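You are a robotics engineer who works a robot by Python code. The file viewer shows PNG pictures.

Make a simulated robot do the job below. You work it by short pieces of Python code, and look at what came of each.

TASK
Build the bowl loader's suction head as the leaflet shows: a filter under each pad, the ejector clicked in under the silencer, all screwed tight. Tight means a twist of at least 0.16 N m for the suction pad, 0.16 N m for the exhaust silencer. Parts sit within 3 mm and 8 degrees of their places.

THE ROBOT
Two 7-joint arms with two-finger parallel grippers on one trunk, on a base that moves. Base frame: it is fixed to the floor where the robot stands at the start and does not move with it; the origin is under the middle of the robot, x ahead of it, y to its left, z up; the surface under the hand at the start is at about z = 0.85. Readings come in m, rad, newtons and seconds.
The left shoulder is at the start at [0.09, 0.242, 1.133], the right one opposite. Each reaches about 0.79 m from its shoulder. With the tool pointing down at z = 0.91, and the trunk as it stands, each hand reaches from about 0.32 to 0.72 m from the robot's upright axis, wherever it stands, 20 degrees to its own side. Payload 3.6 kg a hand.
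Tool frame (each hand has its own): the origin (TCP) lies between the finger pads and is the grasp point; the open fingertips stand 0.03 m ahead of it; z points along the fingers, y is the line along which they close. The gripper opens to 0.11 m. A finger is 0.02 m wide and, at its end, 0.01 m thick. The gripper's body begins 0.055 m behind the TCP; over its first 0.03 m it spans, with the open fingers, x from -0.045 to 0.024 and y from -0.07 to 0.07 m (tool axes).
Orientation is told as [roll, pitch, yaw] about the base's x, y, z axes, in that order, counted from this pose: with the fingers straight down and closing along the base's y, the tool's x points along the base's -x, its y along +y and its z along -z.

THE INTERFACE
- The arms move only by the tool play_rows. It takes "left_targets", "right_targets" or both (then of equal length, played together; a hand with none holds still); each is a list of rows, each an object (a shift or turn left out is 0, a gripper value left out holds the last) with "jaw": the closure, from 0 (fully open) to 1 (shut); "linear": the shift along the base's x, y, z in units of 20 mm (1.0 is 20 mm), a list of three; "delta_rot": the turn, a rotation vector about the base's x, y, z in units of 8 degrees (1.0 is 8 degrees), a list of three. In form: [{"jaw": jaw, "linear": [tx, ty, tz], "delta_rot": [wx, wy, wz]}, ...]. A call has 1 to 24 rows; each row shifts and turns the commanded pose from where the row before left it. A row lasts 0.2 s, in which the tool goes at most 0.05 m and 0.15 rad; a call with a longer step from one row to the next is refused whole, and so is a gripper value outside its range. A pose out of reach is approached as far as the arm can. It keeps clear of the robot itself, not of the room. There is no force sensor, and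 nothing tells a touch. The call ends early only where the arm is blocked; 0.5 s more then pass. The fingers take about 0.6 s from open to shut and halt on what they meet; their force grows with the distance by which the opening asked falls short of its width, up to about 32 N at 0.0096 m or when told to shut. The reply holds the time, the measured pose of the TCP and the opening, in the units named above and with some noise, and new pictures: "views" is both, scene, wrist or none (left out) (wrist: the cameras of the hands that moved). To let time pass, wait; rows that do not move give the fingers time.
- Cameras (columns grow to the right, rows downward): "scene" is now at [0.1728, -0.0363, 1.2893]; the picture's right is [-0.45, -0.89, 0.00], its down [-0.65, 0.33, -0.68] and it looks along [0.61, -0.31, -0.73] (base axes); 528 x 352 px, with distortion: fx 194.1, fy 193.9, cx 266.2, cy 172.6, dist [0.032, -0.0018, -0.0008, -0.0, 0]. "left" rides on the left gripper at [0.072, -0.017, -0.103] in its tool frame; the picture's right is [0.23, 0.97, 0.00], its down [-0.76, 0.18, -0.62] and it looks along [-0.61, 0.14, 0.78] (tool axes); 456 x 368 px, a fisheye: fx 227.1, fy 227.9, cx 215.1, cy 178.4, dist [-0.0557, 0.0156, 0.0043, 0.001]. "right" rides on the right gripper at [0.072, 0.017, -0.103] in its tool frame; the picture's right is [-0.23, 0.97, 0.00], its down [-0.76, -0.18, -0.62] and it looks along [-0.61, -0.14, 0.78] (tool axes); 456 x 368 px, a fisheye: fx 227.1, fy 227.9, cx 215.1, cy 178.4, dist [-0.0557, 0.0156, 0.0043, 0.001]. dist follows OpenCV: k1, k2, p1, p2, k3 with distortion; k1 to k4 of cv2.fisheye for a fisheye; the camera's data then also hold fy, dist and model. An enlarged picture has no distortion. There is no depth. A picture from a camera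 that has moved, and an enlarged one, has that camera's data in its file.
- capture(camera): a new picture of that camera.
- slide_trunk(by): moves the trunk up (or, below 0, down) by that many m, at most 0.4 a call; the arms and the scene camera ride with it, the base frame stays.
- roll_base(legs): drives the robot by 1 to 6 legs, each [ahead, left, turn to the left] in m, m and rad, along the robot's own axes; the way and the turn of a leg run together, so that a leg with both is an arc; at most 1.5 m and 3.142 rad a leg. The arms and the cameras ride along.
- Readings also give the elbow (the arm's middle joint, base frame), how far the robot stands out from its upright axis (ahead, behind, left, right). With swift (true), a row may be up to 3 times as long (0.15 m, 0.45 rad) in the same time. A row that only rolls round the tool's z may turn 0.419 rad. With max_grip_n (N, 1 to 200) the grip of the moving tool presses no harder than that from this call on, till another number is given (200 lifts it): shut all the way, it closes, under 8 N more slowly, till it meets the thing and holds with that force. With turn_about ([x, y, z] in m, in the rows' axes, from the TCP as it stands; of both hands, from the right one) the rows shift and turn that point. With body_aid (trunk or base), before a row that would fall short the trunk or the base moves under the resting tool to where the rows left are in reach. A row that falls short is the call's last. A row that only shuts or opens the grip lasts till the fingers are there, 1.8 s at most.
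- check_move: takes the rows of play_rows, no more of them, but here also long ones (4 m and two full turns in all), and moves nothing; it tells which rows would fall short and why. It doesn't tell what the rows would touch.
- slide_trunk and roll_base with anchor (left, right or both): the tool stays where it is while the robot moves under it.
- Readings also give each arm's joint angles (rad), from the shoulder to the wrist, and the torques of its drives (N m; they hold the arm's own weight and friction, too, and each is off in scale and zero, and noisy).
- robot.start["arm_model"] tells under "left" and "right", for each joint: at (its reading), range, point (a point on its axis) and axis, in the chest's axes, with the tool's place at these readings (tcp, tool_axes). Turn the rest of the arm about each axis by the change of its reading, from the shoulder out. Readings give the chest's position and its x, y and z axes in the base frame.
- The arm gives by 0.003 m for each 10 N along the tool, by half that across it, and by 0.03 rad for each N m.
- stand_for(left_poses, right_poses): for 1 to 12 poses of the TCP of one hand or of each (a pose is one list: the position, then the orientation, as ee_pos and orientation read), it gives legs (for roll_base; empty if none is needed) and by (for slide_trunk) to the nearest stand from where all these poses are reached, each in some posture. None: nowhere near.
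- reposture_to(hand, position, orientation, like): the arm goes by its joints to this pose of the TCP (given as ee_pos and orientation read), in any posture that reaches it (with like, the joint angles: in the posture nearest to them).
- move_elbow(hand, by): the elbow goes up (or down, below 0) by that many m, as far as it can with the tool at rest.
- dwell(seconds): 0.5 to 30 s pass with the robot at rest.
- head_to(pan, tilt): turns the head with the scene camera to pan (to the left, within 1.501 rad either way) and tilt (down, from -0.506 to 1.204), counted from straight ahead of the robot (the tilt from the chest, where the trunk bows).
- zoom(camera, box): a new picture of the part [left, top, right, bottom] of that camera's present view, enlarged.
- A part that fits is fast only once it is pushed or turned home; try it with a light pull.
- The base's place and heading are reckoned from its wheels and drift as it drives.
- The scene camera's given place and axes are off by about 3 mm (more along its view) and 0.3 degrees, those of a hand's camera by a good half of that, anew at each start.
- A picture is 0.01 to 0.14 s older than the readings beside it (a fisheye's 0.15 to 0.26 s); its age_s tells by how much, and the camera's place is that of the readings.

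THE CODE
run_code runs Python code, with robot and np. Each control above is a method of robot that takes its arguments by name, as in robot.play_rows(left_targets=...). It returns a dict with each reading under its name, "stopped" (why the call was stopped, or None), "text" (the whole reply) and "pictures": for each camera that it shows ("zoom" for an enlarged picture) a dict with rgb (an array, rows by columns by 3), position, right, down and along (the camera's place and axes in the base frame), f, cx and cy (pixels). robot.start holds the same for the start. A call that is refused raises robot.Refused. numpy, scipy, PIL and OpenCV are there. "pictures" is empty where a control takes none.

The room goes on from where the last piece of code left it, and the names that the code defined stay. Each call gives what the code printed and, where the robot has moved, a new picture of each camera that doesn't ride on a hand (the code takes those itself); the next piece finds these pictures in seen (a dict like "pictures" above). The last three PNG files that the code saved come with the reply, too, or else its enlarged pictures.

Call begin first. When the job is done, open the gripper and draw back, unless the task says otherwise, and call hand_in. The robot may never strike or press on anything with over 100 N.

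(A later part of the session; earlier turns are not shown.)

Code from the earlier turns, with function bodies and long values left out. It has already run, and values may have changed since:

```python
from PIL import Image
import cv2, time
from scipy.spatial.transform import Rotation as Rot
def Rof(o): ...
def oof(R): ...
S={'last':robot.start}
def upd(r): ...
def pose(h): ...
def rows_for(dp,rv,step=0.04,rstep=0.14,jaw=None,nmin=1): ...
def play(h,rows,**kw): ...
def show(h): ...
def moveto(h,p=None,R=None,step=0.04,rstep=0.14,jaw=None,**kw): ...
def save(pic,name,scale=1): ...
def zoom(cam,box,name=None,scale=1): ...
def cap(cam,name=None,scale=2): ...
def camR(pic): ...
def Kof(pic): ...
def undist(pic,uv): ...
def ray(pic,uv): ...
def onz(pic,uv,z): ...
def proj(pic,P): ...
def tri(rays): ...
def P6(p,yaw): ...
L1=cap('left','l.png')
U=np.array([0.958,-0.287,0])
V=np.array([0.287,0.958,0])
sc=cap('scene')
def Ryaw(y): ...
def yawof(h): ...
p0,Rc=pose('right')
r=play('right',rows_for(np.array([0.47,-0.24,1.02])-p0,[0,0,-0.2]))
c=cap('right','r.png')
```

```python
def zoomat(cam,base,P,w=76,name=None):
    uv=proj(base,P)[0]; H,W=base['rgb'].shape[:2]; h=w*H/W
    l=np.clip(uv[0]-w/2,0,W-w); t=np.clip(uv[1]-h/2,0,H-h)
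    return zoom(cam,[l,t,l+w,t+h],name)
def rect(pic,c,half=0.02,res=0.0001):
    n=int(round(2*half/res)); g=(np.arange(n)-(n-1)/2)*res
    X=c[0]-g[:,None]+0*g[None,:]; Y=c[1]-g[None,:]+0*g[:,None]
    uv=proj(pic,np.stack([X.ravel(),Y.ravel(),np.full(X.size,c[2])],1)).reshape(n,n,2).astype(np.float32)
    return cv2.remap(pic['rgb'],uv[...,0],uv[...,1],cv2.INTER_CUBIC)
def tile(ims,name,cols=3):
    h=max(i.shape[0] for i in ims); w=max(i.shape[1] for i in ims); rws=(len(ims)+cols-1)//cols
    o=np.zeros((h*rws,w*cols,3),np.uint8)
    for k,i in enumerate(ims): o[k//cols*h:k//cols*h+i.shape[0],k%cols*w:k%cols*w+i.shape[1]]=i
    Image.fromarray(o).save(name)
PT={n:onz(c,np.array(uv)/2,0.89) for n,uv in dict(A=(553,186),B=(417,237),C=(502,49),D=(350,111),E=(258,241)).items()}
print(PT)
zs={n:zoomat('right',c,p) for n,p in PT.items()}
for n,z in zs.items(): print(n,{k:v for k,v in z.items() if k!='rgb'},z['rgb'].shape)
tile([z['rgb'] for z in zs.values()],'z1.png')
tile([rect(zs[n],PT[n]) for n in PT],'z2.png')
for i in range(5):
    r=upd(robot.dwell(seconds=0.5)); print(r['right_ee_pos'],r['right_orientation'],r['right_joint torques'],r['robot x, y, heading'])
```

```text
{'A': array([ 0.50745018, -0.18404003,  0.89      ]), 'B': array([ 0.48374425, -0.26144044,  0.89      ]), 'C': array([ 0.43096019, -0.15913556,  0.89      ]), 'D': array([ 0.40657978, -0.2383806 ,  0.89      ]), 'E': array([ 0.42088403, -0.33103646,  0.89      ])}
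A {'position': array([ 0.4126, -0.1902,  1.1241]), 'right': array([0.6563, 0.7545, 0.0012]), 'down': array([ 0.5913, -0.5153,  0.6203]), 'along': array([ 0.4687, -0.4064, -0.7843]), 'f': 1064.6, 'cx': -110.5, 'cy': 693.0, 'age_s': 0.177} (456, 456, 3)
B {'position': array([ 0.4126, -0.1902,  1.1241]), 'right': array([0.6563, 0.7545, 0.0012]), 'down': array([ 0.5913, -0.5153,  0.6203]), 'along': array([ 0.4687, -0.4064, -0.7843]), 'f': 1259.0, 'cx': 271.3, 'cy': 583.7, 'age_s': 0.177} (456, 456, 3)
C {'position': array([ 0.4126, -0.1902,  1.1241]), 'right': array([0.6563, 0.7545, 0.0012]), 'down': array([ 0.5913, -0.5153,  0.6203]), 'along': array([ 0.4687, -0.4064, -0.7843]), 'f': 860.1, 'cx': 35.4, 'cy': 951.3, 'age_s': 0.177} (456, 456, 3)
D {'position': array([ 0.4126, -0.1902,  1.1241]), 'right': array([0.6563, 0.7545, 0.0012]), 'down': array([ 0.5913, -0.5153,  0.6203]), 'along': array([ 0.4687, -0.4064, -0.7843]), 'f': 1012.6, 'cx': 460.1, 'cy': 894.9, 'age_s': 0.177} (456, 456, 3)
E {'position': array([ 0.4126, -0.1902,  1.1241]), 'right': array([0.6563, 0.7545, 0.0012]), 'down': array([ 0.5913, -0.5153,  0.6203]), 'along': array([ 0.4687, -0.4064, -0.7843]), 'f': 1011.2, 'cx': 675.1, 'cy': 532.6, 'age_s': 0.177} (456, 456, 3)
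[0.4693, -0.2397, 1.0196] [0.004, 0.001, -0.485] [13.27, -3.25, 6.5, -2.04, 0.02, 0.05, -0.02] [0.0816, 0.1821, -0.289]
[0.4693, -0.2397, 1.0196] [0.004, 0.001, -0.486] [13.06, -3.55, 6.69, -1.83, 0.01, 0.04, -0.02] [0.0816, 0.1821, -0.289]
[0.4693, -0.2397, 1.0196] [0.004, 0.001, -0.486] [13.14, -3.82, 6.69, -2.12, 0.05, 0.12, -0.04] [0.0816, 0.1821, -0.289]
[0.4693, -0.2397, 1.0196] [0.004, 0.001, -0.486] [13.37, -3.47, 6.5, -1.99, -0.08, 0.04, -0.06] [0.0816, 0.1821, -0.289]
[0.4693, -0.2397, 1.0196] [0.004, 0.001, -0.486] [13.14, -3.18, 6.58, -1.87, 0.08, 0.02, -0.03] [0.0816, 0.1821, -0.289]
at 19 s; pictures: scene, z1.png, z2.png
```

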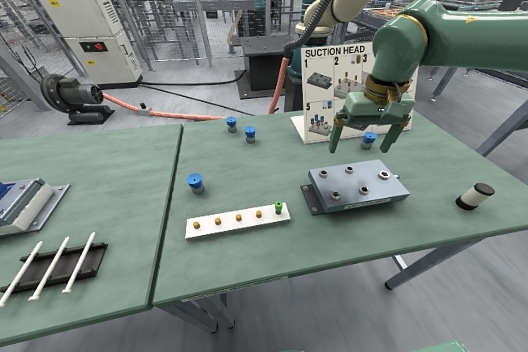

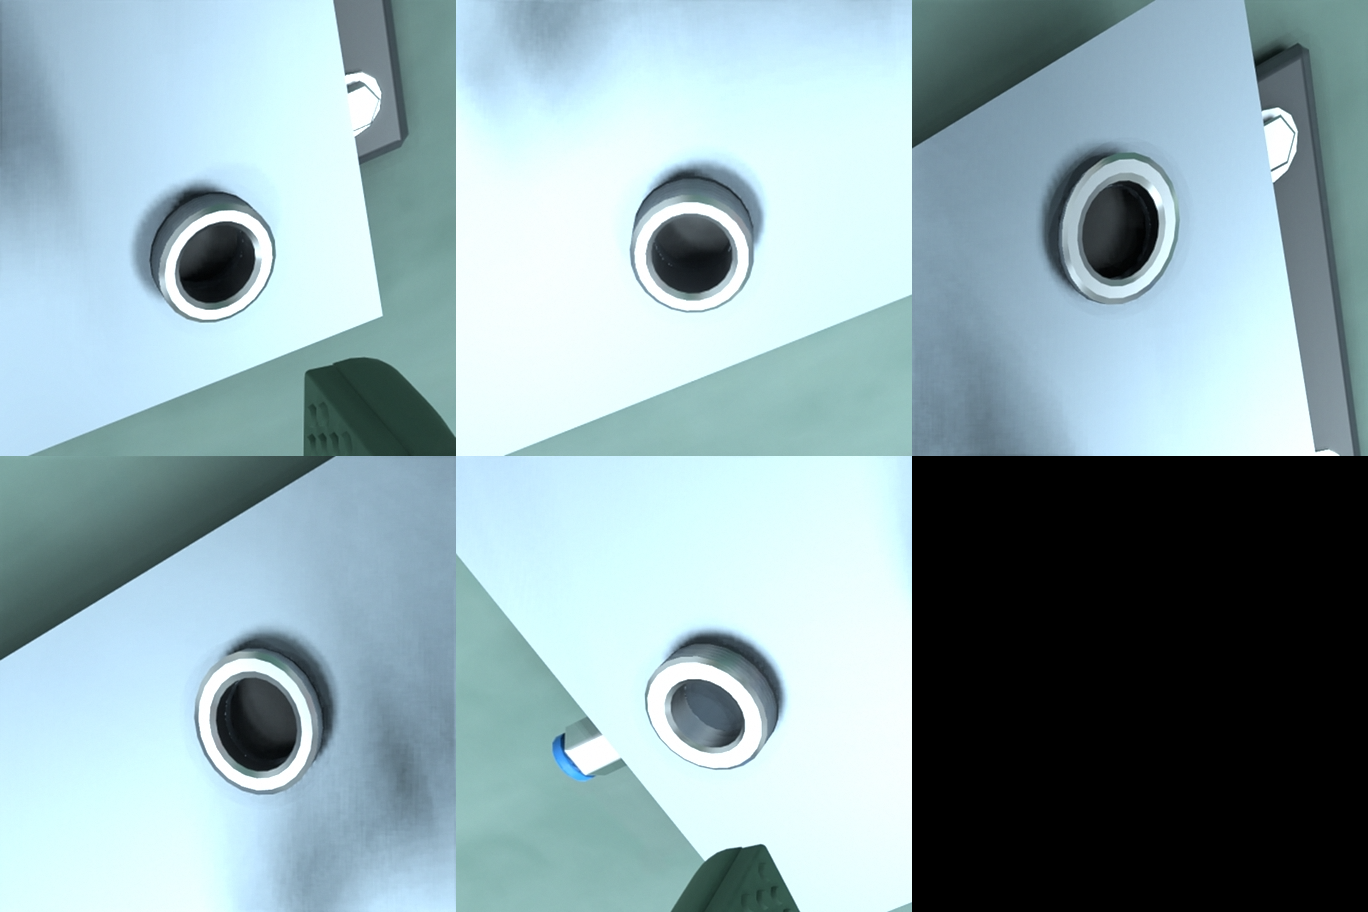

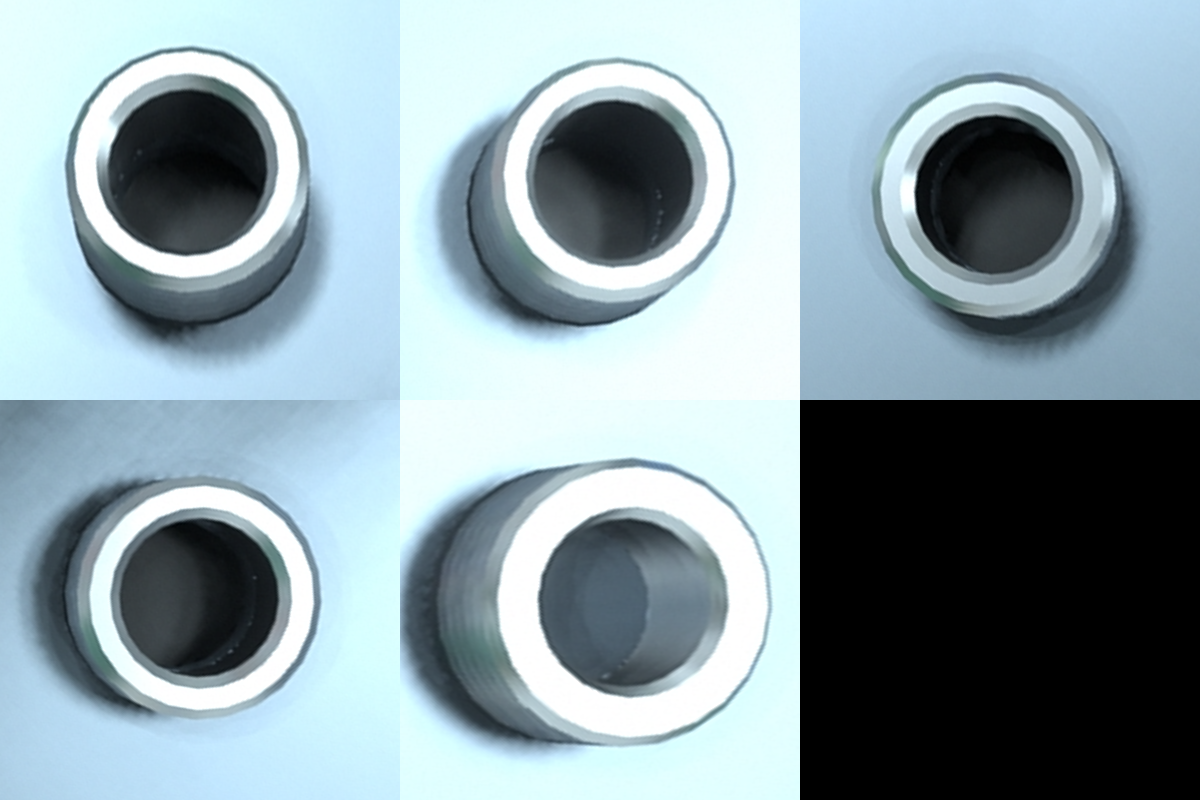

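```python
from scipy import ndimage, optimize
def go(h,p,yaw=None,dyaw=None,step=0.04,rstep=0.14,settle=0.5,jaw=None,**kw):
    # absolute position, level tool, yaw by shortest way (or explicit dyaw)
    p0,Rc=pose(h); y0=yawof(h)
    if dyaw is None: dyaw=0 if yaw is None else (yaw-y0+np.pi)%(2*np.pi)-np.pi
    lev=Rot.from_matrix(Ryaw(y0)@Rc.T).as_rotvec()
    rows=rows_for(np.array(p)-p0,[0,0,dyaw],step,rstep,jaw)
    first={'linear':[0,0,0],'delta_rot':(lev/np.radians(8)).tolist()}
    if np.linalg.norm(lev)>0.002: rows=[first]+rows
    r=play(h,rows,**kw)
    if 'out of reach' in r['text']: print([l for l in r['text'].split('\n') if 'reach' in l])
    if settle: r=upd(robot.dwell(seconds=settle))
    return r
ANG=np.linspace(0,2*np.pi,120,endpoint=False)
def ringfit(pic,c,ri,ro,half=0.022,search=0.006,res=0.0001):
    im=rect(pic,c,half,res); g=im.astype(float).min(2)*0.5+im.astype(float)[...,0]*0.5
    g=ndimage.gaussian_filter(g,1.5); n=g.shape[0]; m=(n-1)/2
    gy,gx=np.gradient(g)
    def sc_(v):
        s=0
        for r_,sg in ((ri,1),(ro,-1)):
            rr=r_*v[2]/res; yy=v[0]+rr*np.sin(ANG); xx=v[1]+rr*np.cos(ANG)
            d=ndimage.map_coordinates(gy,[yy,xx],order=1)*np.sin(ANG)+ndimage.map_coordinates(gx,[yy,xx],order=1)*np.cos(ANG)
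            s+=np.tanh(sg*d/12).mean()
        return -s
    k=int(search/res); best=None
    # coarse: annulus brightness versus the bore's
    yy,xx=np.mgrid[-170:171,-170:171]; rr=np.hypot(yy,xx)*res
    a=((rr>ri)&(rr<ro)).astype(np.float32); b=((rr>ri-0.0025)&(rr<ri)).astype(np.float32); b2=((rr>ro)&(rr<ro+0.0008)).astype(np.float32)
    ker=a/a.sum()-0.6*b/b.sum()-0.4*b2/b2.sum()
    resp=cv2.filter2D(g.astype(np.float32),-1,ker); mi=int(m)
    sub=resp[mi-k:mi+k+1,mi-k:mi+k+1]; iy,ix=np.unravel_index(sub.argmax(),sub.shape)
    v0=np.array([mi-k+iy,mi-k+ix,1.0])
    for s0 in (0.98,1,1.02):
        v0[2]=s0
        o=optimize.minimize(sc_,v0,method='Nelder-Mead',options=dict(initial_simplex=v0+np.array([[0,0,0],[2,0,0],[0,2,0],[0,0,.01]]),xatol=0.01,fatol=1e-5))
        if best is None or o.fun<best.fun: best=o
    v=best.x; P=np.array([c[0]-(v[0]-m)*res,c[1]-(v[1]-m)*res,c[2]])
    for r_ in (ri,ro): cv2.circle(im,(int(v[1]*16),int(v[0]*16)),int(r_*v[2]/res*16),(255,0,0),1,cv2.LINE_AA,4)
    return P,v[2],-best.fun,im
RR={n:(0.0090,0.0111) for n in 'ABCD'}; RR['E']=(0.0093,0.0133)
OBS=[]
def inview(c,P):
    uv=proj(c,P)[0]
    return 25<uv[1]<185 and np.hypot(uv[0]-215,uv[1]-178)<195
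def look_ports(names='ABCDE'):
    c=cap('right'); ims=[]
    for n in names:
        if not inview(c,PT[n]): continue
        z=zoomat('right',c,PT[n]); P,s,q,im=ringfit(z,PT[n],*RR[n])
        OBS.append(dict(n=n,P=P,s=s,q=q,pos=z['position'],R=camR(z),pic=z,tcp=pose('right'))); ims.append(im[::2,::2])
        print(n,np.round(P,4),round(s,3),round(q,2))
    return ims
ims=look_ports()
for p,dy in [([0.46,-0.25,0.99],-1.3),([0.46,-0.25,1.0],-1.5),([0.45,-0.25,1.0],-1.5)]:
    go('right',p,dyaw=dy); show('right'); ims+=look_ports()
tile(ims,'z2.png',5)
```

```text
A [ 0.5108 -0.1815  0.89  ] 1.009 1.9
B [ 0.4863 -0.2619  0.89  ] 1.012 1.85
C [ 0.4316 -0.1571  0.89  ] 1.012 1.38
D [ 0.4069 -0.2375  0.89  ] 1.011 1.95
E [ 0.4207 -0.3335  0.89  ] 1.014 1.88
right t 22.4 p [ 0.4616 -0.2497  0.9901] o [-0.007 -0.003 -1.79 ] open 0.1101 q [2.108, 1.035, -1.871, 1.868, -1.988, 1.85, -1.422]
B [ 0.4765 -0.2667  0.89  ] 1.024 1.92
C [ 0.4233 -0.1605  0.89  ] 1.041 0.56
D [ 0.406 -0.24   0.89 ] 0.991 0.04
E [ 0.4194 -0.3311  0.89  ] 0.996 0.13
right t 25.7 p [ 0.4593 -0.2474  1.0005] o [ 2.000e-03 -1.000e-03  2.996e+00] open 0.1101 q [2.058, 1.054, -1.751, 1.881, -2.051, 1.948, 0.04]
A [ 0.5072 -0.1904  0.89  ] 0.858 0.11
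B [ 0.4783 -0.2572  0.89  ] 0.994 0.05
C [ 0.434 -0.16   0.89 ] 0.966 0.14
D [ 0.4076 -0.2435  0.89  ] 0.993 0.12
E [ 0.4139 -0.3323  0.89  ] 0.893 0.09
right t 28.9 p [ 0.4507 -0.2495  1.0002] o [0.004 0.009 1.498] open 0.1101 q [1.908, 1.082, -1.576, 1.904, -2.162, 2.056, 1.491]
A [ 0.5143 -0.1846  0.89  ] 1.043 0.15
B [ 0.4876 -0.2656  0.89  ] 0.993 0.11
C [ 0.4293 -0.1623  0.89  ] 0.991 0.11
D [ 0.4096 -0.24    0.89  ] 0.741 0.17
at 29 s; pictures: scene, z2.png
```

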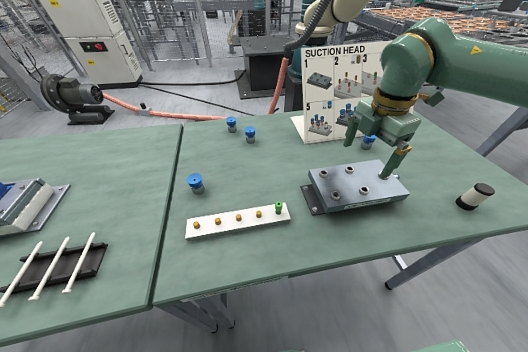

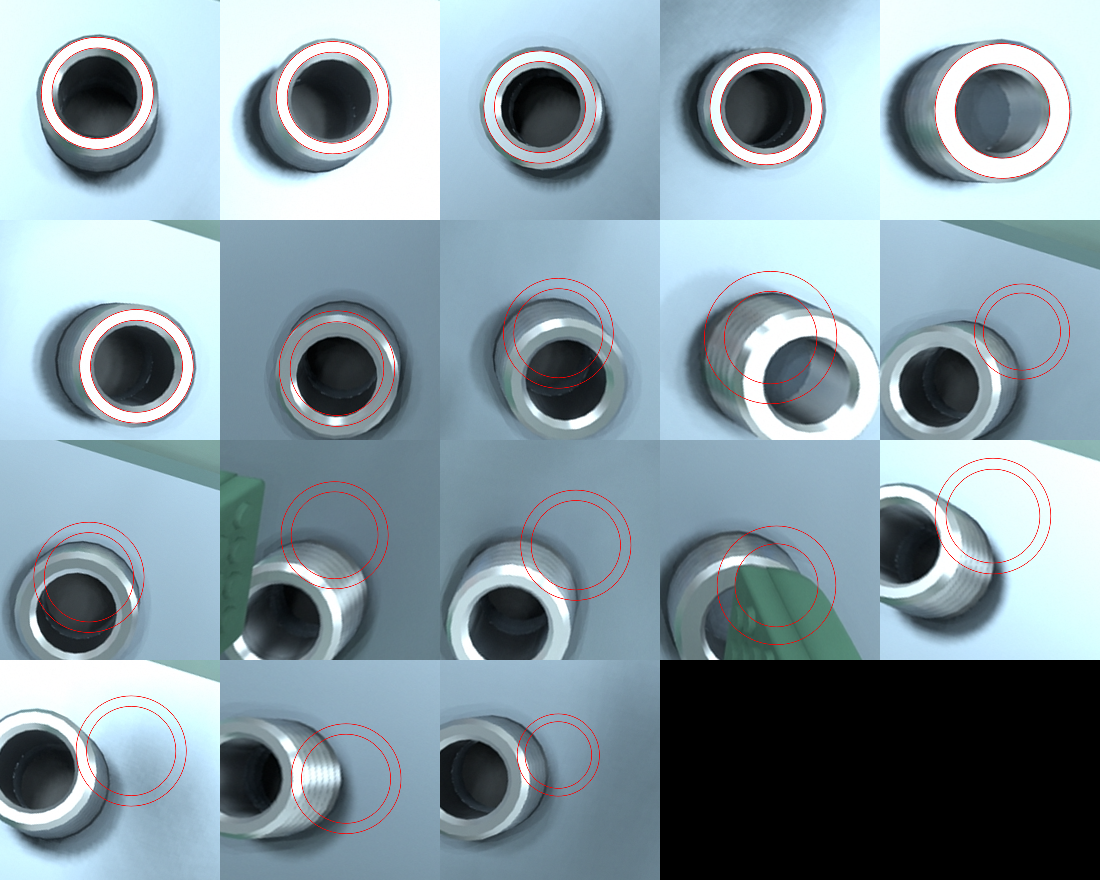

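```python
def oray(o): d=o['P']-o['pos']; return o['pos'],d/np.linalg.norm(d)
pB,res=tri([oray(OBS[1]),oray(OBS[5])]); print(pB,res)
zt=pB[2]
for o in OBS[:5]:
    a,d=oray(o); PT[o['n']]=a+d*(zt-a[2])/d[2]
print(PT)
k=(OBS[1]['pos'][2]-zt)/(OBS[1]['pos'][2]-0.89)*1.011
RR={n:(a*k,b*k) for n,(a,b) in RR.items()}; print(RR)
def ringfit(pic,c,ri,ro,half=0.022,search=0.004,res=0.0001):
    im=rect(pic,c,half,res); g=im.astype(float)[...,0]*0.5+im.astype(float)[...,2]*0.5
    g=ndimage.gaussian_filter(g,1.2); n=g.shape[0]; m=(n-1)/2
    gy,gx=np.gradient(g)
    sa,ca=np.sin(ANG),np.cos(ANG)
    def sc_(v):
        s=0
        for r_ in (ri,ro):
            rr=r_*v[2]/res; yy=v[0]+rr*sa; xx=v[1]+rr*ca
            d=ndimage.map_coordinates(gy,[yy,xx],order=1)*sa+ndimage.map_coordinates(gx,[yy,xx],order=1)*ca
            s+=np.tanh(np.abs(d)/8).mean()
        return -s
    k=int(search/res)
    cand=sorted((sc_([m+a,m+b,1.0]),a,b) for a in range(-k,k+1,2) for b in range(-k,k+1,2))[:4]
    best=None
    for _,a,b in cand:
        v0=np.array([m+a,m+b,1.0])
        o=optimize.minimize(sc_,v0,method='Nelder-Mead',options=dict(initial_simplex=v0+np.array([[0,0,0],[1,0,0],[0,1,0],[0,0,.01]]),xatol=0.01,fatol=1e-5))
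        if best is None or o.fun<best.fun: best=o
    v=best.x; P=np.array([c[0]-(v[0]-m)*res,c[1]-(v[1]-m)*res,c[2]])
    for r_ in (ri,ro): cv2.circle(im,(int(v[1]*16),int(v[0]*16)),int(r_*v[2]/res*16),(255,0,0),1,cv2.LINE_AA,4)
    return P,v[2],-best.fun,im
ims=[]
for o in OBS:
    o['P'],o['s'],o['q'],im=ringfit(o['pic'],PT[o['n']],*RR[o['n']],half=0.018,search=0.005); ims.append(cv2.resize(im,(270,270),interpolation=cv2.INTER_AREA))
    print(o['n'],np.round(o['P'],4),round(o['s'],3),round(o['q'],2))
tile(ims,'z2.png',5)
```

```text
[ 0.47850785 -0.25488016  0.91578796] [np.float64(0.0010016730685929345), np.float64(0.0010016730685930898)]
{'A': array([ 0.50003666, -0.18223361,  0.91578796]), 'B': array([ 0.47815826, -0.25386331,  0.91578796]), 'C': array([ 0.42949875, -0.16053028,  0.91578796]), 'D': array([ 0.40750745, -0.23215905,  0.91578796]), 'E': array([ 0.41984072, -0.3175604 ,  0.91578796])}
{'A': (np.float64(0.008100087202730998), np.float64(0.009990107550034898)), 'B': (np.float64(0.008100087202730998), np.float64(0.009990107550034898)), 'C': (np.float64(0.008100087202730998), np.float64(0.009990107550034898)), 'D': (np.float64(0.008100087202730998), np.float64(0.009990107550034898)), 'E': (np.float64(0.008370090109488696), np.float64(0.011970128866258029))}
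A [ 0.5    -0.1823  0.9158] 0.997 1.94
B [ 0.4781 -0.2539  0.9158] 1.002 1.95
C [ 0.4295 -0.1605  0.9158] 1.0 1.74
D [ 0.4075 -0.2322  0.9158] 1.0 2.0
E [ 0.4198 -0.3176  0.9158] 1.004 1.97
B [ 0.4787 -0.2559  0.9158] 0.993 1.99
C [ 0.4304 -0.163   0.9158] 0.993 1.04
D [ 0.4084 -0.2342  0.9158] 0.993 1.22
E [ 0.4207 -0.3193  0.9158] 1.001 1.73
A [ 0.4999 -0.1855  0.9158] 0.998 1.25
B [ 0.4778 -0.257   0.9158] 0.999 1.38
C [ 0.4292 -0.1636  0.9158] 0.996 1.21
D [ 0.407  -0.2351  0.9158] 1.0 1.55
E [ 0.4241 -0.3187  0.9158] 1.048 0.67
A [ 0.4995 -0.1839  0.9158] 0.989 1.68
B [ 0.4776 -0.2549  0.9158] 0.989 1.78
C [ 0.4295 -0.1621  0.9158] 0.989 1.39
D [ 0.4076 -0.2333  0.9158] 0.988 1.31
at 29 s; pictures: z2.png
```

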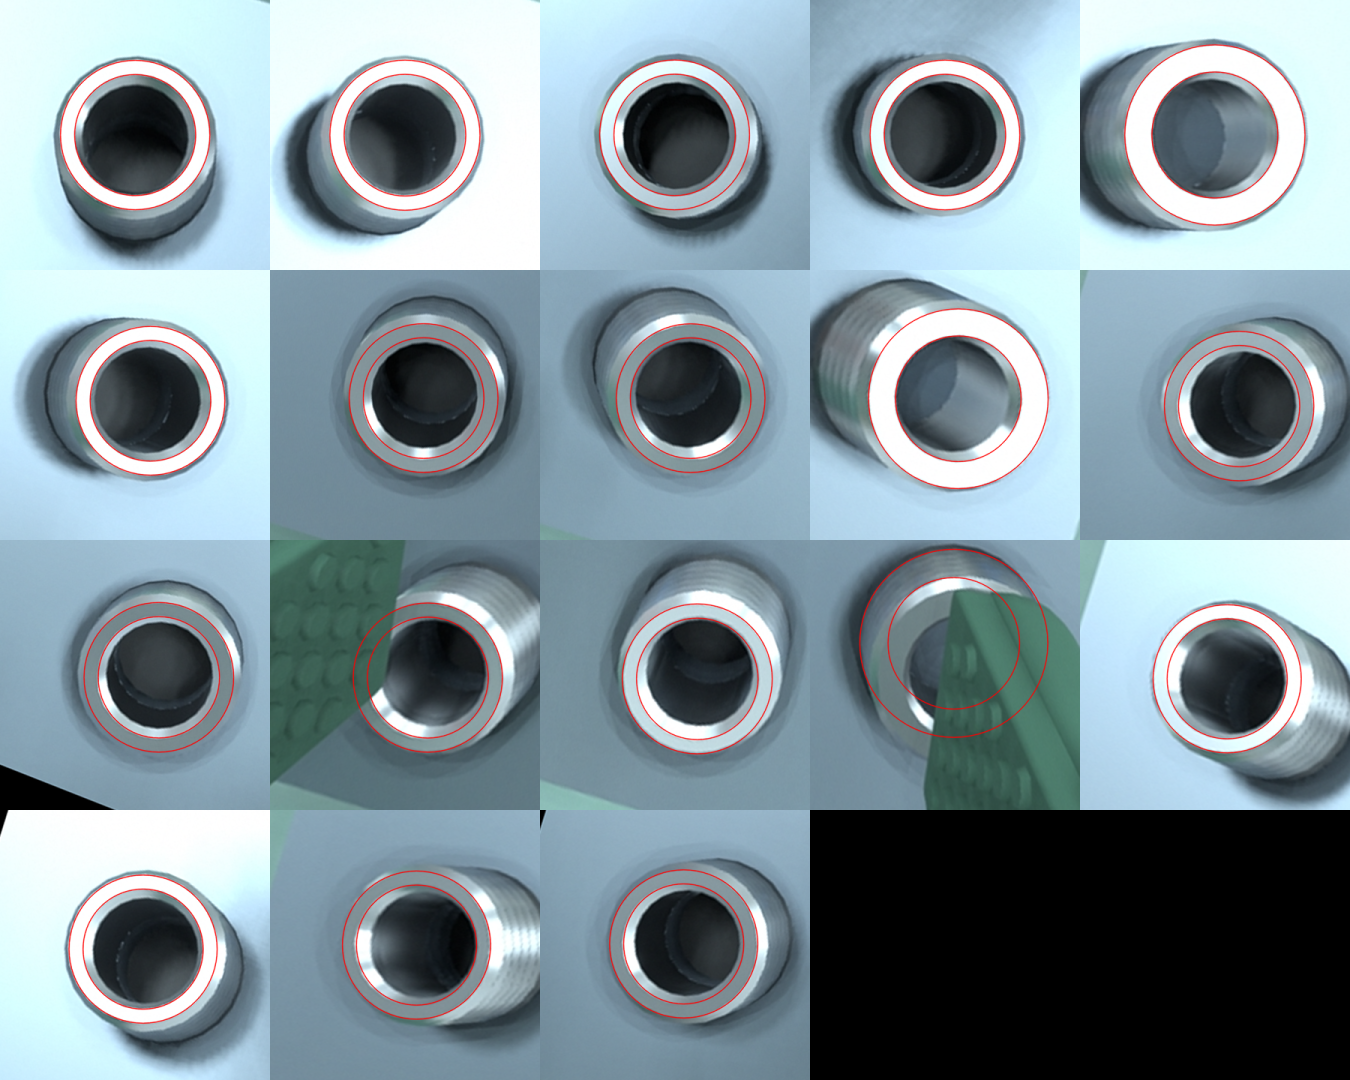

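```python
good=[o for o in OBS if o['q']>1.0]
names='ABCDE'
def resid(x,obs):
    dt,dr=x[:3],Rot.from_rotvec(x[3:6]).as_matrix(); out=[]
    for o in obs:
        P=x[6+3*names.index(o['n']):][:3]
        dc=o['R'].T@(o['P']-o['pos']); d=o['R']@dr@dc; pos=o['pos']+o['R']@dt
        q=pos+d*(P[2]-pos[2])/d[2]; out+=list((q-P)[:2]*1000/0.15)
    return np.r_[out,x[:3]/0.002,x[3:6]/0.003]
x0=np.r_[np.zeros(6),np.concatenate([PT[n] for n in names])]
sol=optimize.least_squares(resid,x0,args=(good,),x_scale=1e-3)
print(np.round(sol.x[:6]*1000,2)); print(np.round(sol.x[6:].reshape(-1,3),4)); print(np.round(sol.fun[:-6].reshape(-1,2)*0.15,2))
o=good[0]; Rt=o['tcp'][1]; print('dt in tool',Rt.T@o['R']@sol.x[:3],'cam in tool',Rt.T@(o['pos']-o['tcp'][0]))
for o in good[::4]: print(np.round(o['tcp'][1].T@(o['pos']-o['tcp'][0]),4), np.round(o['tcp'][1].T@o['R'],4).tolist())
```

```text
[-1.44  2.54  1.18 -7.65  3.54 -8.92]
[[ 0.4978 -0.1865  0.9266]
 [ 0.4773 -0.2547  0.9271]
 [ 0.4306 -0.1669  0.9274]
 [ 0.4104 -0.2348  0.9273]
 [ 0.4225 -0.3154  0.9273]]
[[ 0.    0.38]
 [ 0.21  0.26]
 [-0.29  0.79]
 [-0.29  0.48]
 [ 0.07 -0.19]
 [-0.53  0.12]
 [ 0.01 -0.56]
 [-0.13 -0.04]
 [-0.07  0.19]
 [-0.29 -0.44]
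 [ 0.07 -0.45]
 [-0.32 -0.02]
 [-0.41 -0.24]
 [ 0.29  0.06]
 [ 0.25  0.07]
 [ 0.61 -0.21]
 [ 0.83 -0.21]]
dt in tool [-0.00232648 -0.00201785 -0.00066995] cam in tool [ 0.07424345  0.01916135 -0.10515001]
[ 0.0742  0.0192 -0.1052] [[-0.226, -0.7623, -0.6066], [0.9742, -0.1747, -0.1435], [0.0035, -0.6233, 0.782]]
[ 0.0742  0.0192 -0.1052] [[-0.226, -0.7623, -0.6066], [0.9742, -0.1747, -0.1435], [0.0035, -0.6233, 0.782]]
[ 0.0732  0.0159 -0.1042] [[-0.2268, -0.7625, -0.606], [0.974, -0.1764, -0.1427], [0.0019, -0.6226, 0.7825]]
[ 0.0731  0.0177 -0.1047] [[-0.2273, -0.7626, -0.6055], [0.9739, -0.1775, -0.142], [0.0008, -0.622, 0.783]]
[ 0.0728  0.0159 -0.1036] [[-0.2279, -0.7595, -0.6094], [0.9737, -0.178, -0.1422], [-0.0005, -0.6258, 0.7801]]
at 29 s; pictures: none, as the robot has not moved
```

```python
CT=np.array([0.072,0.017,-0.103])
def cmp_(tag=''):
    p,R=pose('right'); c=cap('right')
    z=zoomat('right',c,PT['B']); P,s,q,im=ringfit(z,PT['B'],*RR['B'])
    print(tag,'tcp',p,S['last']['right_orientation'],'cam-tcp(world,mm)',np.round((c['position']-p-R@CT)*1000,1),'B',np.round(P,4),round(s,3),round(q,2))
cmp_()
r=upd(robot.dwell(seconds=2)); cmp_('dwell')
r=upd(robot.dwell(seconds=2)); cmp_('dwell')
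for d in ([0.003,0,0],[-0.003,0,0],[0,0.003,0],[0,-0.003,0],[0,0,0.01],[0,0,-0.01],[0,0,0]):
    r=play('right',rows_for(d,[0,0,0])); cmp_(str(d))
    r=upd(robot.dwell(seconds=0.5)); cmp_('   dwell')
```

```text
tcp [ 0.4507 -0.2495  1.0002] [0.004, 0.009, 1.498] cam-tcp(world,mm) [ 1.  -0.8  0.6] B [ 0.4776 -0.2548  0.9158] 0.991 1.8
dwell tcp [ 0.4507 -0.2495  1.0002] [0.004, 0.009, 1.498] cam-tcp(world,mm) [ 1.  -0.8  0.5] B [ 0.4773 -0.2547  0.9158] 0.992 1.8
dwell tcp [ 0.4507 -0.2495  1.0002] [0.004, 0.009, 1.498] cam-tcp(world,mm) [ 1.  -0.8  0.6] B [ 0.4774 -0.2547  0.9158] 0.992 1.79
[0.003, 0, 0] tcp [ 0.4538 -0.2502  1.0012] [0.004, 0.009, 1.498] cam-tcp(world,mm) [ 0.1 -0.7  1. ] B [ 0.4776 -0.2545  0.9158] 1.002 1.77
   dwell tcp [ 0.4537 -0.25    1.0013] [0.004, 0.009, 1.498] cam-tcp(world,mm) [ 0.1 -0.6  1. ] B [ 0.477  -0.2551  0.9158] 0.999 1.66
[-0.003, 0, 0] tcp [ 0.4508 -0.2507  1.001 ] [0.003, 0.007, 1.498] cam-tcp(world,mm) [ 0.2  0.2 -0.1] B [ 0.4755 -0.2556  0.9158] 0.994 1.74
   dwell tcp [ 0.4509 -0.2508  1.0009] [0.006, 0.007, 1.498] cam-tcp(world,mm) [ 0.   0.1 -0. ] B [ 0.4772 -0.2553  0.9158] 0.993 1.81
[0, 0.003, 0] tcp [ 0.452  -0.2478  0.9984] [0.006, 0.007, 1.498] cam-tcp(world,mm) [-2.   2.2  3.3] B [ 0.4757 -0.2522  0.9158] 0.992 1.79
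   dwell tcp [ 0.4519 -0.2479  0.9984] [0.006, 0.007, 1.498] cam-tcp(world,mm) [-1.9  2.1  3.3] B [ 0.4763 -0.2535  0.9158] 0.996 1.84
[0, -0.003, 0] tcp [ 0.4513 -0.2514  0.9999] [0.006, 0.007, 1.498] cam-tcp(world,mm) [-0.8  1.7  1.1] B [ 0.4764 -0.2567  0.9158] 0.991 1.83
   dwell tcp [ 0.4513 -0.2514  0.9999] [0.004, 0.007, 1.498] cam-tcp(world,mm) [-0.6  1.8  1.1] B [ 0.4765 -0.2545  0.9158] 0.993 1.78
[0, 0, 0.01] tcp [ 0.4512 -0.2516  1.0117] [0.004, 0.007, 1.498] cam-tcp(world,mm) [-0.8  1.7  1.3] B [ 0.4763 -0.2536  0.9158] 1.005 1.74
   dwell tcp [ 0.4513 -0.2518  1.0115] [0.006, 0.007, 1.498] cam-tcp(world,mm) [-1.   1.8  1.2] B [ 0.4768 -0.2545  0.9158] 0.998 1.77
[0, 0, -0.01] tcp [ 0.4501 -0.2507  1.0008] [0.006, 0.007, 1.498] cam-tcp(world,mm) [0.2 0.6 1.1] B [ 0.4752 -0.2556  0.9158] 0.982 1.77
   dwell tcp [ 0.45   -0.2505  1.0012] [0.006, 0.007, 1.498] cam-tcp(world,mm) [0.  0.5 1.1] B [ 0.4764 -0.2549  0.9158] 0.995 1.8
[0, 0, 0] tcp [ 0.45   -0.2506  1.0012] [0.006, 0.007, 1.498] cam-tcp(world,mm) [0.1 0.6 1.1] B [ 0.4765 -0.2549  0.9158] 0.996 1.84
   dwell tcp [ 0.45   -0.2506  1.0013] [0.006, 0.007, 1.498] cam-tcp(world,mm) [0.1 0.6 1. ] B [ 0.4764 -0.2549  0.9158] 0.995 1.83
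at 40 s; pictures: scene, 121_zoom.png, 124_zoom.png, 127_zoom.png
```

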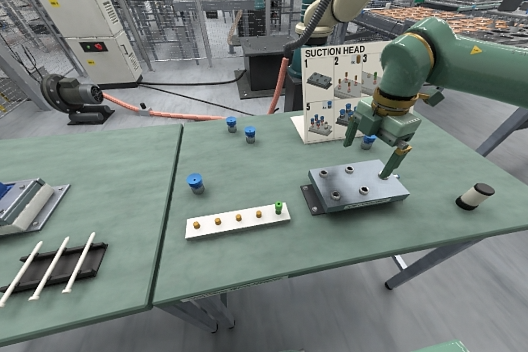

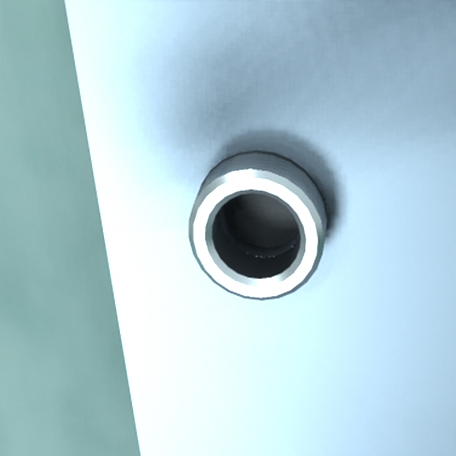

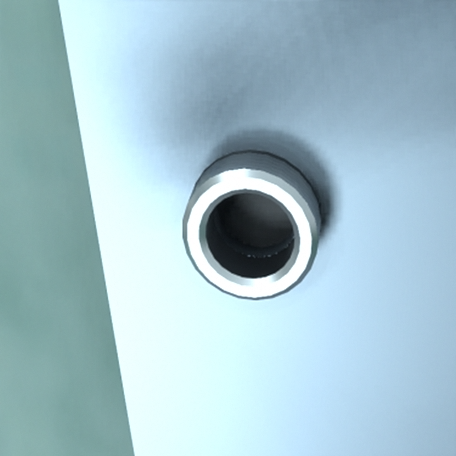

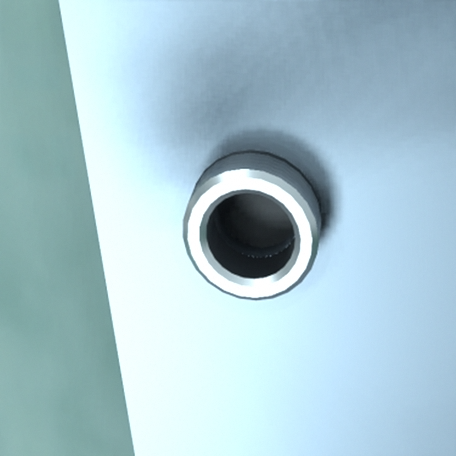

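```python
# nominal mount (camera axes in tool frame), averaged
M=np.mean([o['tcp'][1].T@o['R'] for o in OBS],0); u_,_,v_=np.linalg.svd(M); RC0=u_@v_; print(RC0)
RC=RC0.copy(); TC=CT.copy()
def astool(pic,RCx=None,TCx=None):
    RCx=RC if RCx is None else RCx; TCx=TC if TCx is None else TCx
    q=dict(pic); q['position']=TCx.copy(); q['right'],q['down'],q['along']=RCx.T.copy(); return q
def jaw(h,v,**kw):
    r=upd(robot.play_rows(**{h+'_targets':[{'jaw':float(v)}]},**kw)); return r
go('right',[0.38,-0.10,1.0],dyaw=3.0); show('right')
FING=[]
ims=[]
for j in (0,0.5,0.8):
    jaw('right',j); r=upd(robot.dwell(seconds=0.5)); w=r['right_opening']
    c=cap('right')
    for sg in (-1,1):
        z=zoomat('right',astool(c),[0,sg*w/2,0.02]); FING.append((w,sg,z)); im=z['rgb'].copy()
        for P in ([0.01,sg*w/2,0.03],[-0.01,sg*w/2,0.03],[0,sg*w/2,0.03],[0,sg*w/2,0.0]):
            uv=proj(astool(z),P)[0]; cv2.circle(im,(int(uv[0]),int(uv[1])),2,(255,0,0),-1)
        ims.append(im)
    print(j,w)
tile([ims[i] for i in (0,2,4,1,3,5)],'z1.png')
```

```text
[[-0.2269681  -0.76177816 -0.60677798]
 [ 0.97390105 -0.17657921 -0.14260617]
 [ 0.00148989 -0.62330876  0.7819744 ]]
right t 45.6 p [ 0.3804 -0.1021  0.9978] o [-0.007 -0.006 -1.788] open 0.1101 q [2.101, 0.908, -1.724, 2.353, -1.918, 1.833, -0.798]
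0 0.1101
0.5 0.0555
0.8 0.0225
at 49 s; pictures: scene, z1.png
```

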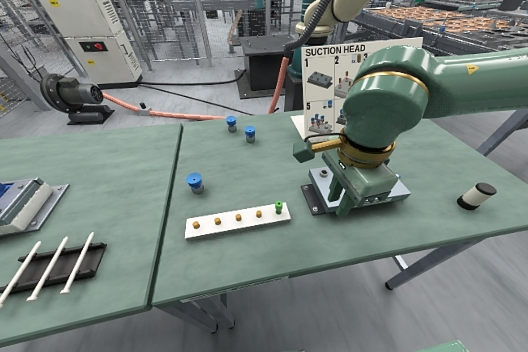

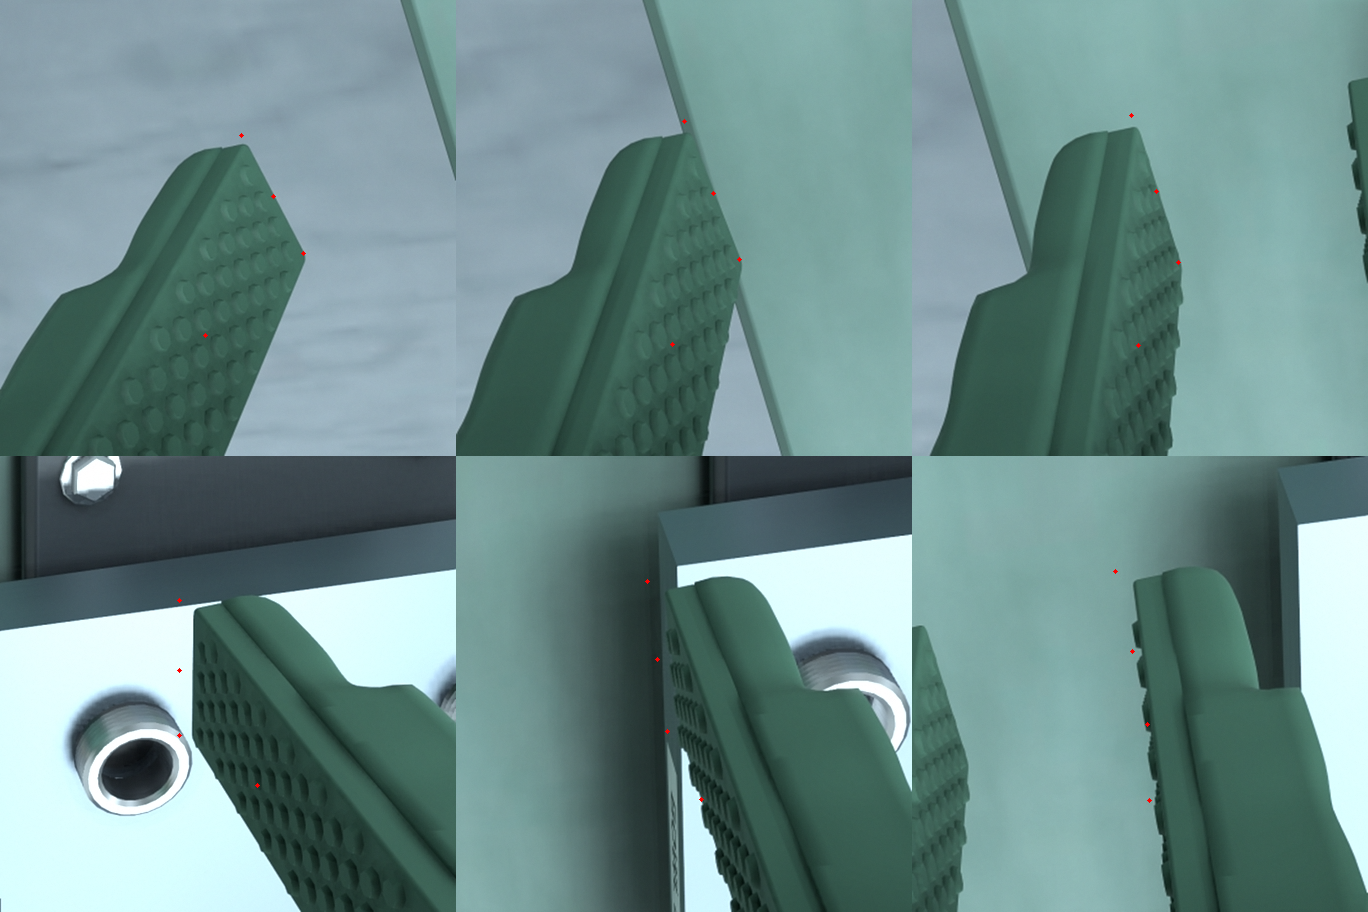

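```python
cor={0:[(1,(245,143.5)),(-1,(306,259))],2:[(1,(234,131)),(-1,(286,264))],4:[(1,(225,126.5)),(-1,(269,267))],
     1:[(1,(194.5,154)),(-1,(193,282))],3:[(1,(210.5,133)),(-1,(225,292))],5:[(1,(221.5,124))]}
def resf(x):
    Rx=RC0@Rot.from_rotvec(x[3:6]).as_matrix(); Tx=CT+x[:3]; out=[]
    for i,l in cor.items():
        w,sg,z=FING[i]
        for s,uv in l: out+=list((proj(astool(z,Rx,Tx),[s*x[6],sg*(w/2+x[7]),0.03])[0]-uv)/1.0)
    return np.r_[out,x[:3]/0.0015,x[3:6]/0.002,(x[6]-0.01)/0.0005]
sf=optimize.least_squares(resf,[0,0,0,0,0,0,0.01,0.0005],x_scale=1e-3)
print(np.round(sf.x*1000,2)); print(np.round(sf.fun,1)); print(np.round(np.sqrt(np.diag(np.linalg.inv(sf.jac.T@sf.jac)))*1000,2))
RC=RC0@Rot.from_rotvec(sf.x[3:6]).as_matrix(); TC=CT+sf.x[:3]
def fix(pic):
    # corrected camera pose in the world
    Rt=camR(pic)@RC0.T; pt=np.array(pic['position'])-Rt@CT
    q=dict(pic); q['position']=pt+Rt@TC; q['right'],q['down'],q['along']=(Rt@RC).T.copy(); q['Rt']=Rt; q['pt']=pt; return q
# bundle adjustment, poses free with priors
views=[];
for o in good:
    if not views or not np.allclose(views[-1][0]['pos'],o['pos']): views.append([])
    views[-1].append(o)
def resb(x):
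    Ps=x[:10].reshape(5,2); zt=x[10]; out=[]
    for k,v in enumerate(views):
        d=x[11+6*k:17+6*k]; f=fix(v[0]['pic']); Rt=Rot.from_rotvec(d[3:]).as_matrix()@f['Rt']; pt=f['pt']+d[:3]
        for o in v:
            dc=o['R'].T@(o['P']-o['pos']); dw=Rt@RC@dc; pos=pt+Rt@TC
            q=pos+dw*(zt-pos[2])/dw[2]; out+=list((q[:2]-Ps[names.index(o['n'])])/0.0001)
        out+=list(d[:3]/0.0008)+list(d[3:]/0.002)
        out+=list((pt-v[0]['tcp'][0])/0.0008)
    return np.array(out)
x0=np.r_[np.concatenate([PT[n][:2] for n in names]),0.916,np.zeros(6*len(views))]
sb=optimize.least_squares(resb,x0,x_scale=1e-3)
print(np.round(sb.x[:10].reshape(5,2),4),sb.x[10]); print(np.round(sb.x[11:].reshape(-1,6)*1000,1)); print(np.round(sb.fun,1))
Pm={n:np.r_[sb.x[2*i:2*i+2],sb.x[10]] for i,n in enumerate(names)}
for a,b in ['AB','CD','AC','BD','BE','DE','AD','BC']: print(a,b,np.round(np.linalg.norm(Pm[a]-Pm[b])*1000,2))
```

```text
[ 1.02 -1.    0.6  -0.16  1.04 -4.47  9.87  0.7 ]
[ 0.3 -1.1  0.1 -0.2 -0.7  0.1  0.3  2.7 -0.1 -0.7  0.9  3.3  0.5 -0.6
 -0.   3.9 -1.7  1.6  1.  -9.6 -0.4  0.9  0.7 -0.7  0.4 -0.1  0.5 -2.2
 -0.3]
[0.3  0.28 0.32 1.92 1.72 0.97 0.05 0.08]
[[ 0.4999 -0.1838]
 [ 0.4782 -0.2556]
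 [ 0.4292 -0.1623]
 [ 0.4074 -0.2341]
 [ 0.4201 -0.3196]] 0.9138019616768971
[[ 1.2 -1.3 -1.2  0.7 -1.3 -0.6]
 [ 0.4 -0.6 -0.4  0.2 -0.2  0. ]
 [-0.9  0.5 -1.5 -0.3 -1.   0.4]
 [-0.8 -0.1  0.2 -1.   0.5  0.2]]
[-0.4  0.1  0.1 -0.2  0.1  0.2  0.  -0.2 -0.1 -0.1  1.5 -1.6 -1.5  0.3
 -0.7 -0.3  0.2  2.   1.2  0.1  0.2  0.3 -0.2 -0.5 -0.1  0.1  0.1  0.5
 -0.7 -0.5  0.1 -0.1  0.  -0.6  1.1  1.   0.5 -0.2  0.5 -0.2 -0.5 -0.3
 -0.4  0.6 -1.1  0.6 -1.8 -0.2 -0.5  0.2  0.3 -0.6  0.2 -0.1  0.1 -0.8
  0.1  0.1  0.2  0.8 -0.3 -1.  -0.1  0.2 -0.5  0.3  0.1  0.2 -0.7  1.2]
A B 74.95
C D 75.01
A C 73.92
B D 73.97
B E 86.46
D E 86.44
A D 105.25
B C 105.37
at 49 s; pictures: none, as the robot has not moved
```

```python
cor[3]=cor[3][:1]
sf=optimize.least_squares(resf,[0,0,0,0,0,0,0.01,0.0005],x_scale=1e-3)
print(np.round(sf.x*1000,2)); print(np.round(sf.fun,1))
RC=RC0@Rot.from_rotvec(sf.x[3:6]).as_matrix(); TC=CT+sf.x[:3]
sb=optimize.least_squares(resb,x0,x_scale=1e-3)
Pm={n:np.r_[sb.x[2*i:2*i+2],sb.x[10]] for i,n in enumerate(names)}; print(Pm, sb.cost)
# ring radii
for n in names:
    v=[]
    for k,vw in enumerate(views):
        d=sb.x[11+6*k:17+6*k]; zc=fix(vw[0]['pic'])['position'][2]+d[2]
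        v+=[o['s']*(zc-sb.x[10])/(o['pos'][2]-o['P'][2]) for o in vw if o['n']==n]
    print(n,np.round(v,4)); RR[n]=tuple(np.array(RR[n])*np.mean(v))
print(RR)
sc=cap('scene')
FT={n:onz(sc,uv,z) for n,uv,z in [('f1',(196,223),.885),('f2',(217.5,220),.885),('f3',(238.5,215.5),.885),('f4',(259,212),.885),('ej',(279,204),.91)]}
print(FT)
go('right',[0.50,0.05,0.98],yaw=-0.6,jaw=0); show('right')
c=cap('right','r.png')
```

```text
[ 0.93 -1.13  0.34  0.17  1.16 -1.52  9.68  0.78]
[ 0.9 -0.  -0.2 -1.5 -0.4  0.8 -0.2  0.6 -0.2 -0.3  0.3  0.7  0.4 -1.9
  0.3  0.1 -1.2  0.7  0.5  0.4  0.6 -0.8  0.2  0.1  0.6 -0.8 -0.6]
{'A': array([ 0.50004916, -0.18399433,  0.91415042]), 'B': array([ 0.47818639, -0.25562499,  0.91415042]), 'C': array([ 0.42942681, -0.16229926,  0.91415042]), 'D': array([ 0.40750641, -0.23397287,  0.91415042]), 'E': array([ 0.41996752, -0.31940873,  0.91415042])} 14.56583315429059
A [0.9973 0.9971 0.9967]
B [1.0021 0.998  0.9979 0.9962]
C [1.0003 0.9983 0.9952 0.9964]
D [1.0001 0.9976 0.9997 0.9961]
E [1.0043 1.0063]
{'A': (np.float64(0.008076191244714086), np.float64(0.009960635868480706)), 'B': (np.float64(0.008088529497973616), np.float64(0.009975853047500793)), 'C': (np.float64(0.008080418800163977), np.float64(0.009965849853535573)), 'D': (np.float64(0.008087082372083478), np.float64(0.009974068258902955)), 'E': (np.float64(0.008414238894210802), np.float64(0.012033266375591795))}
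{'f1': array([0.53280476, 0.15308712, 0.885     ]), 'f2': array([0.51682328, 0.10696412, 0.885     ]), 'f3': array([0.50480281, 0.05894709, 0.885     ]), 'f4': array([0.49038848, 0.01128632, 0.885     ]), 'ej': array([ 0.47322617, -0.03366159,  0.91      ])}
right t 51.8 p [0.5001 0.0498 0.9809] o [ 0.007  0.005 -0.599] open 0.1097 q [2.042, 0.262, -1.758, 1.81, -1.838, 1.67, -1.833]
at 52 s; pictures: scene, r.png
```

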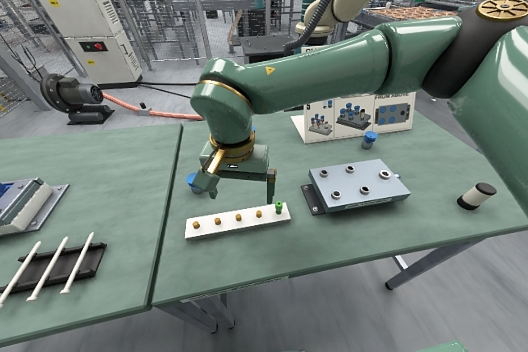

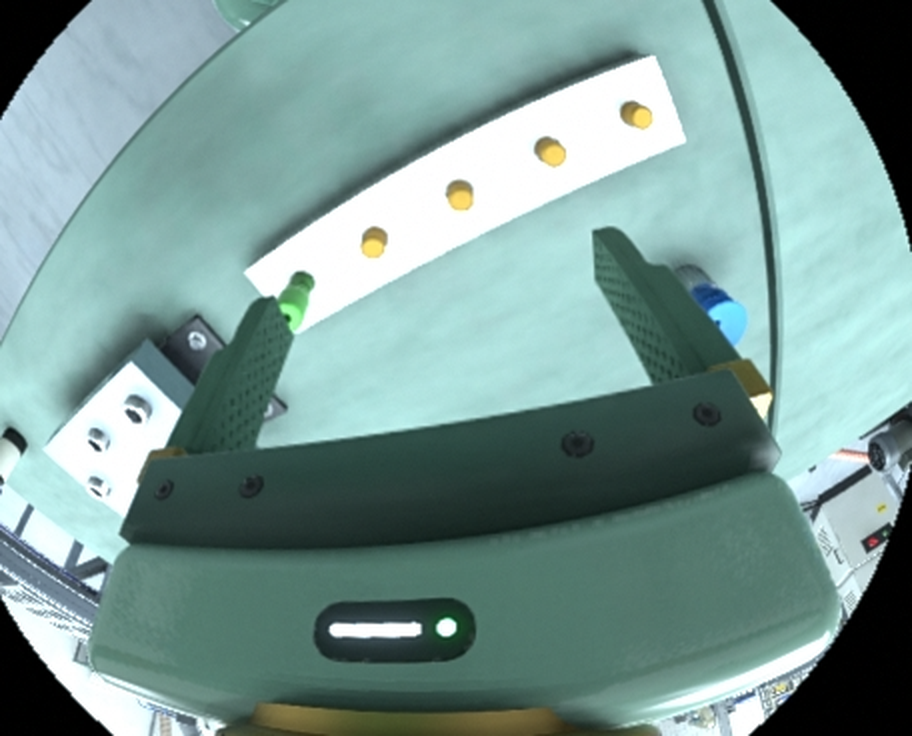

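```python
def views_of(pts):
    c=fix(cap('right')); return {n:fix(zoomat('right',c,p)) for n,p in pts.items()}
V1=views_of(FT)
go('right',[0.49,0.02,0.99],dyaw=-2.6); show('right')
V2=views_of(FT)
tile([cv2.resize(rect(V[n],FT[n],0.025),(280,280),interpolation=cv2.INTER_AREA) for V in (V1,V2) for n in FT],'z1.png',5)
tile([V[n]['rgb'] for V in (V1,V2) for n in ('f3','f4','ej')],'z2.png',3)
```

```text
right t 56.6 p [0.4903 0.0207 0.9897] o [-0.008 -0.006  3.081] open 0.1097 q [1.901, 0.377, -1.573, 1.88, -2.049, 1.913, 0.658]
at 57 s; pictures: scene, z1.png, z2.png
```

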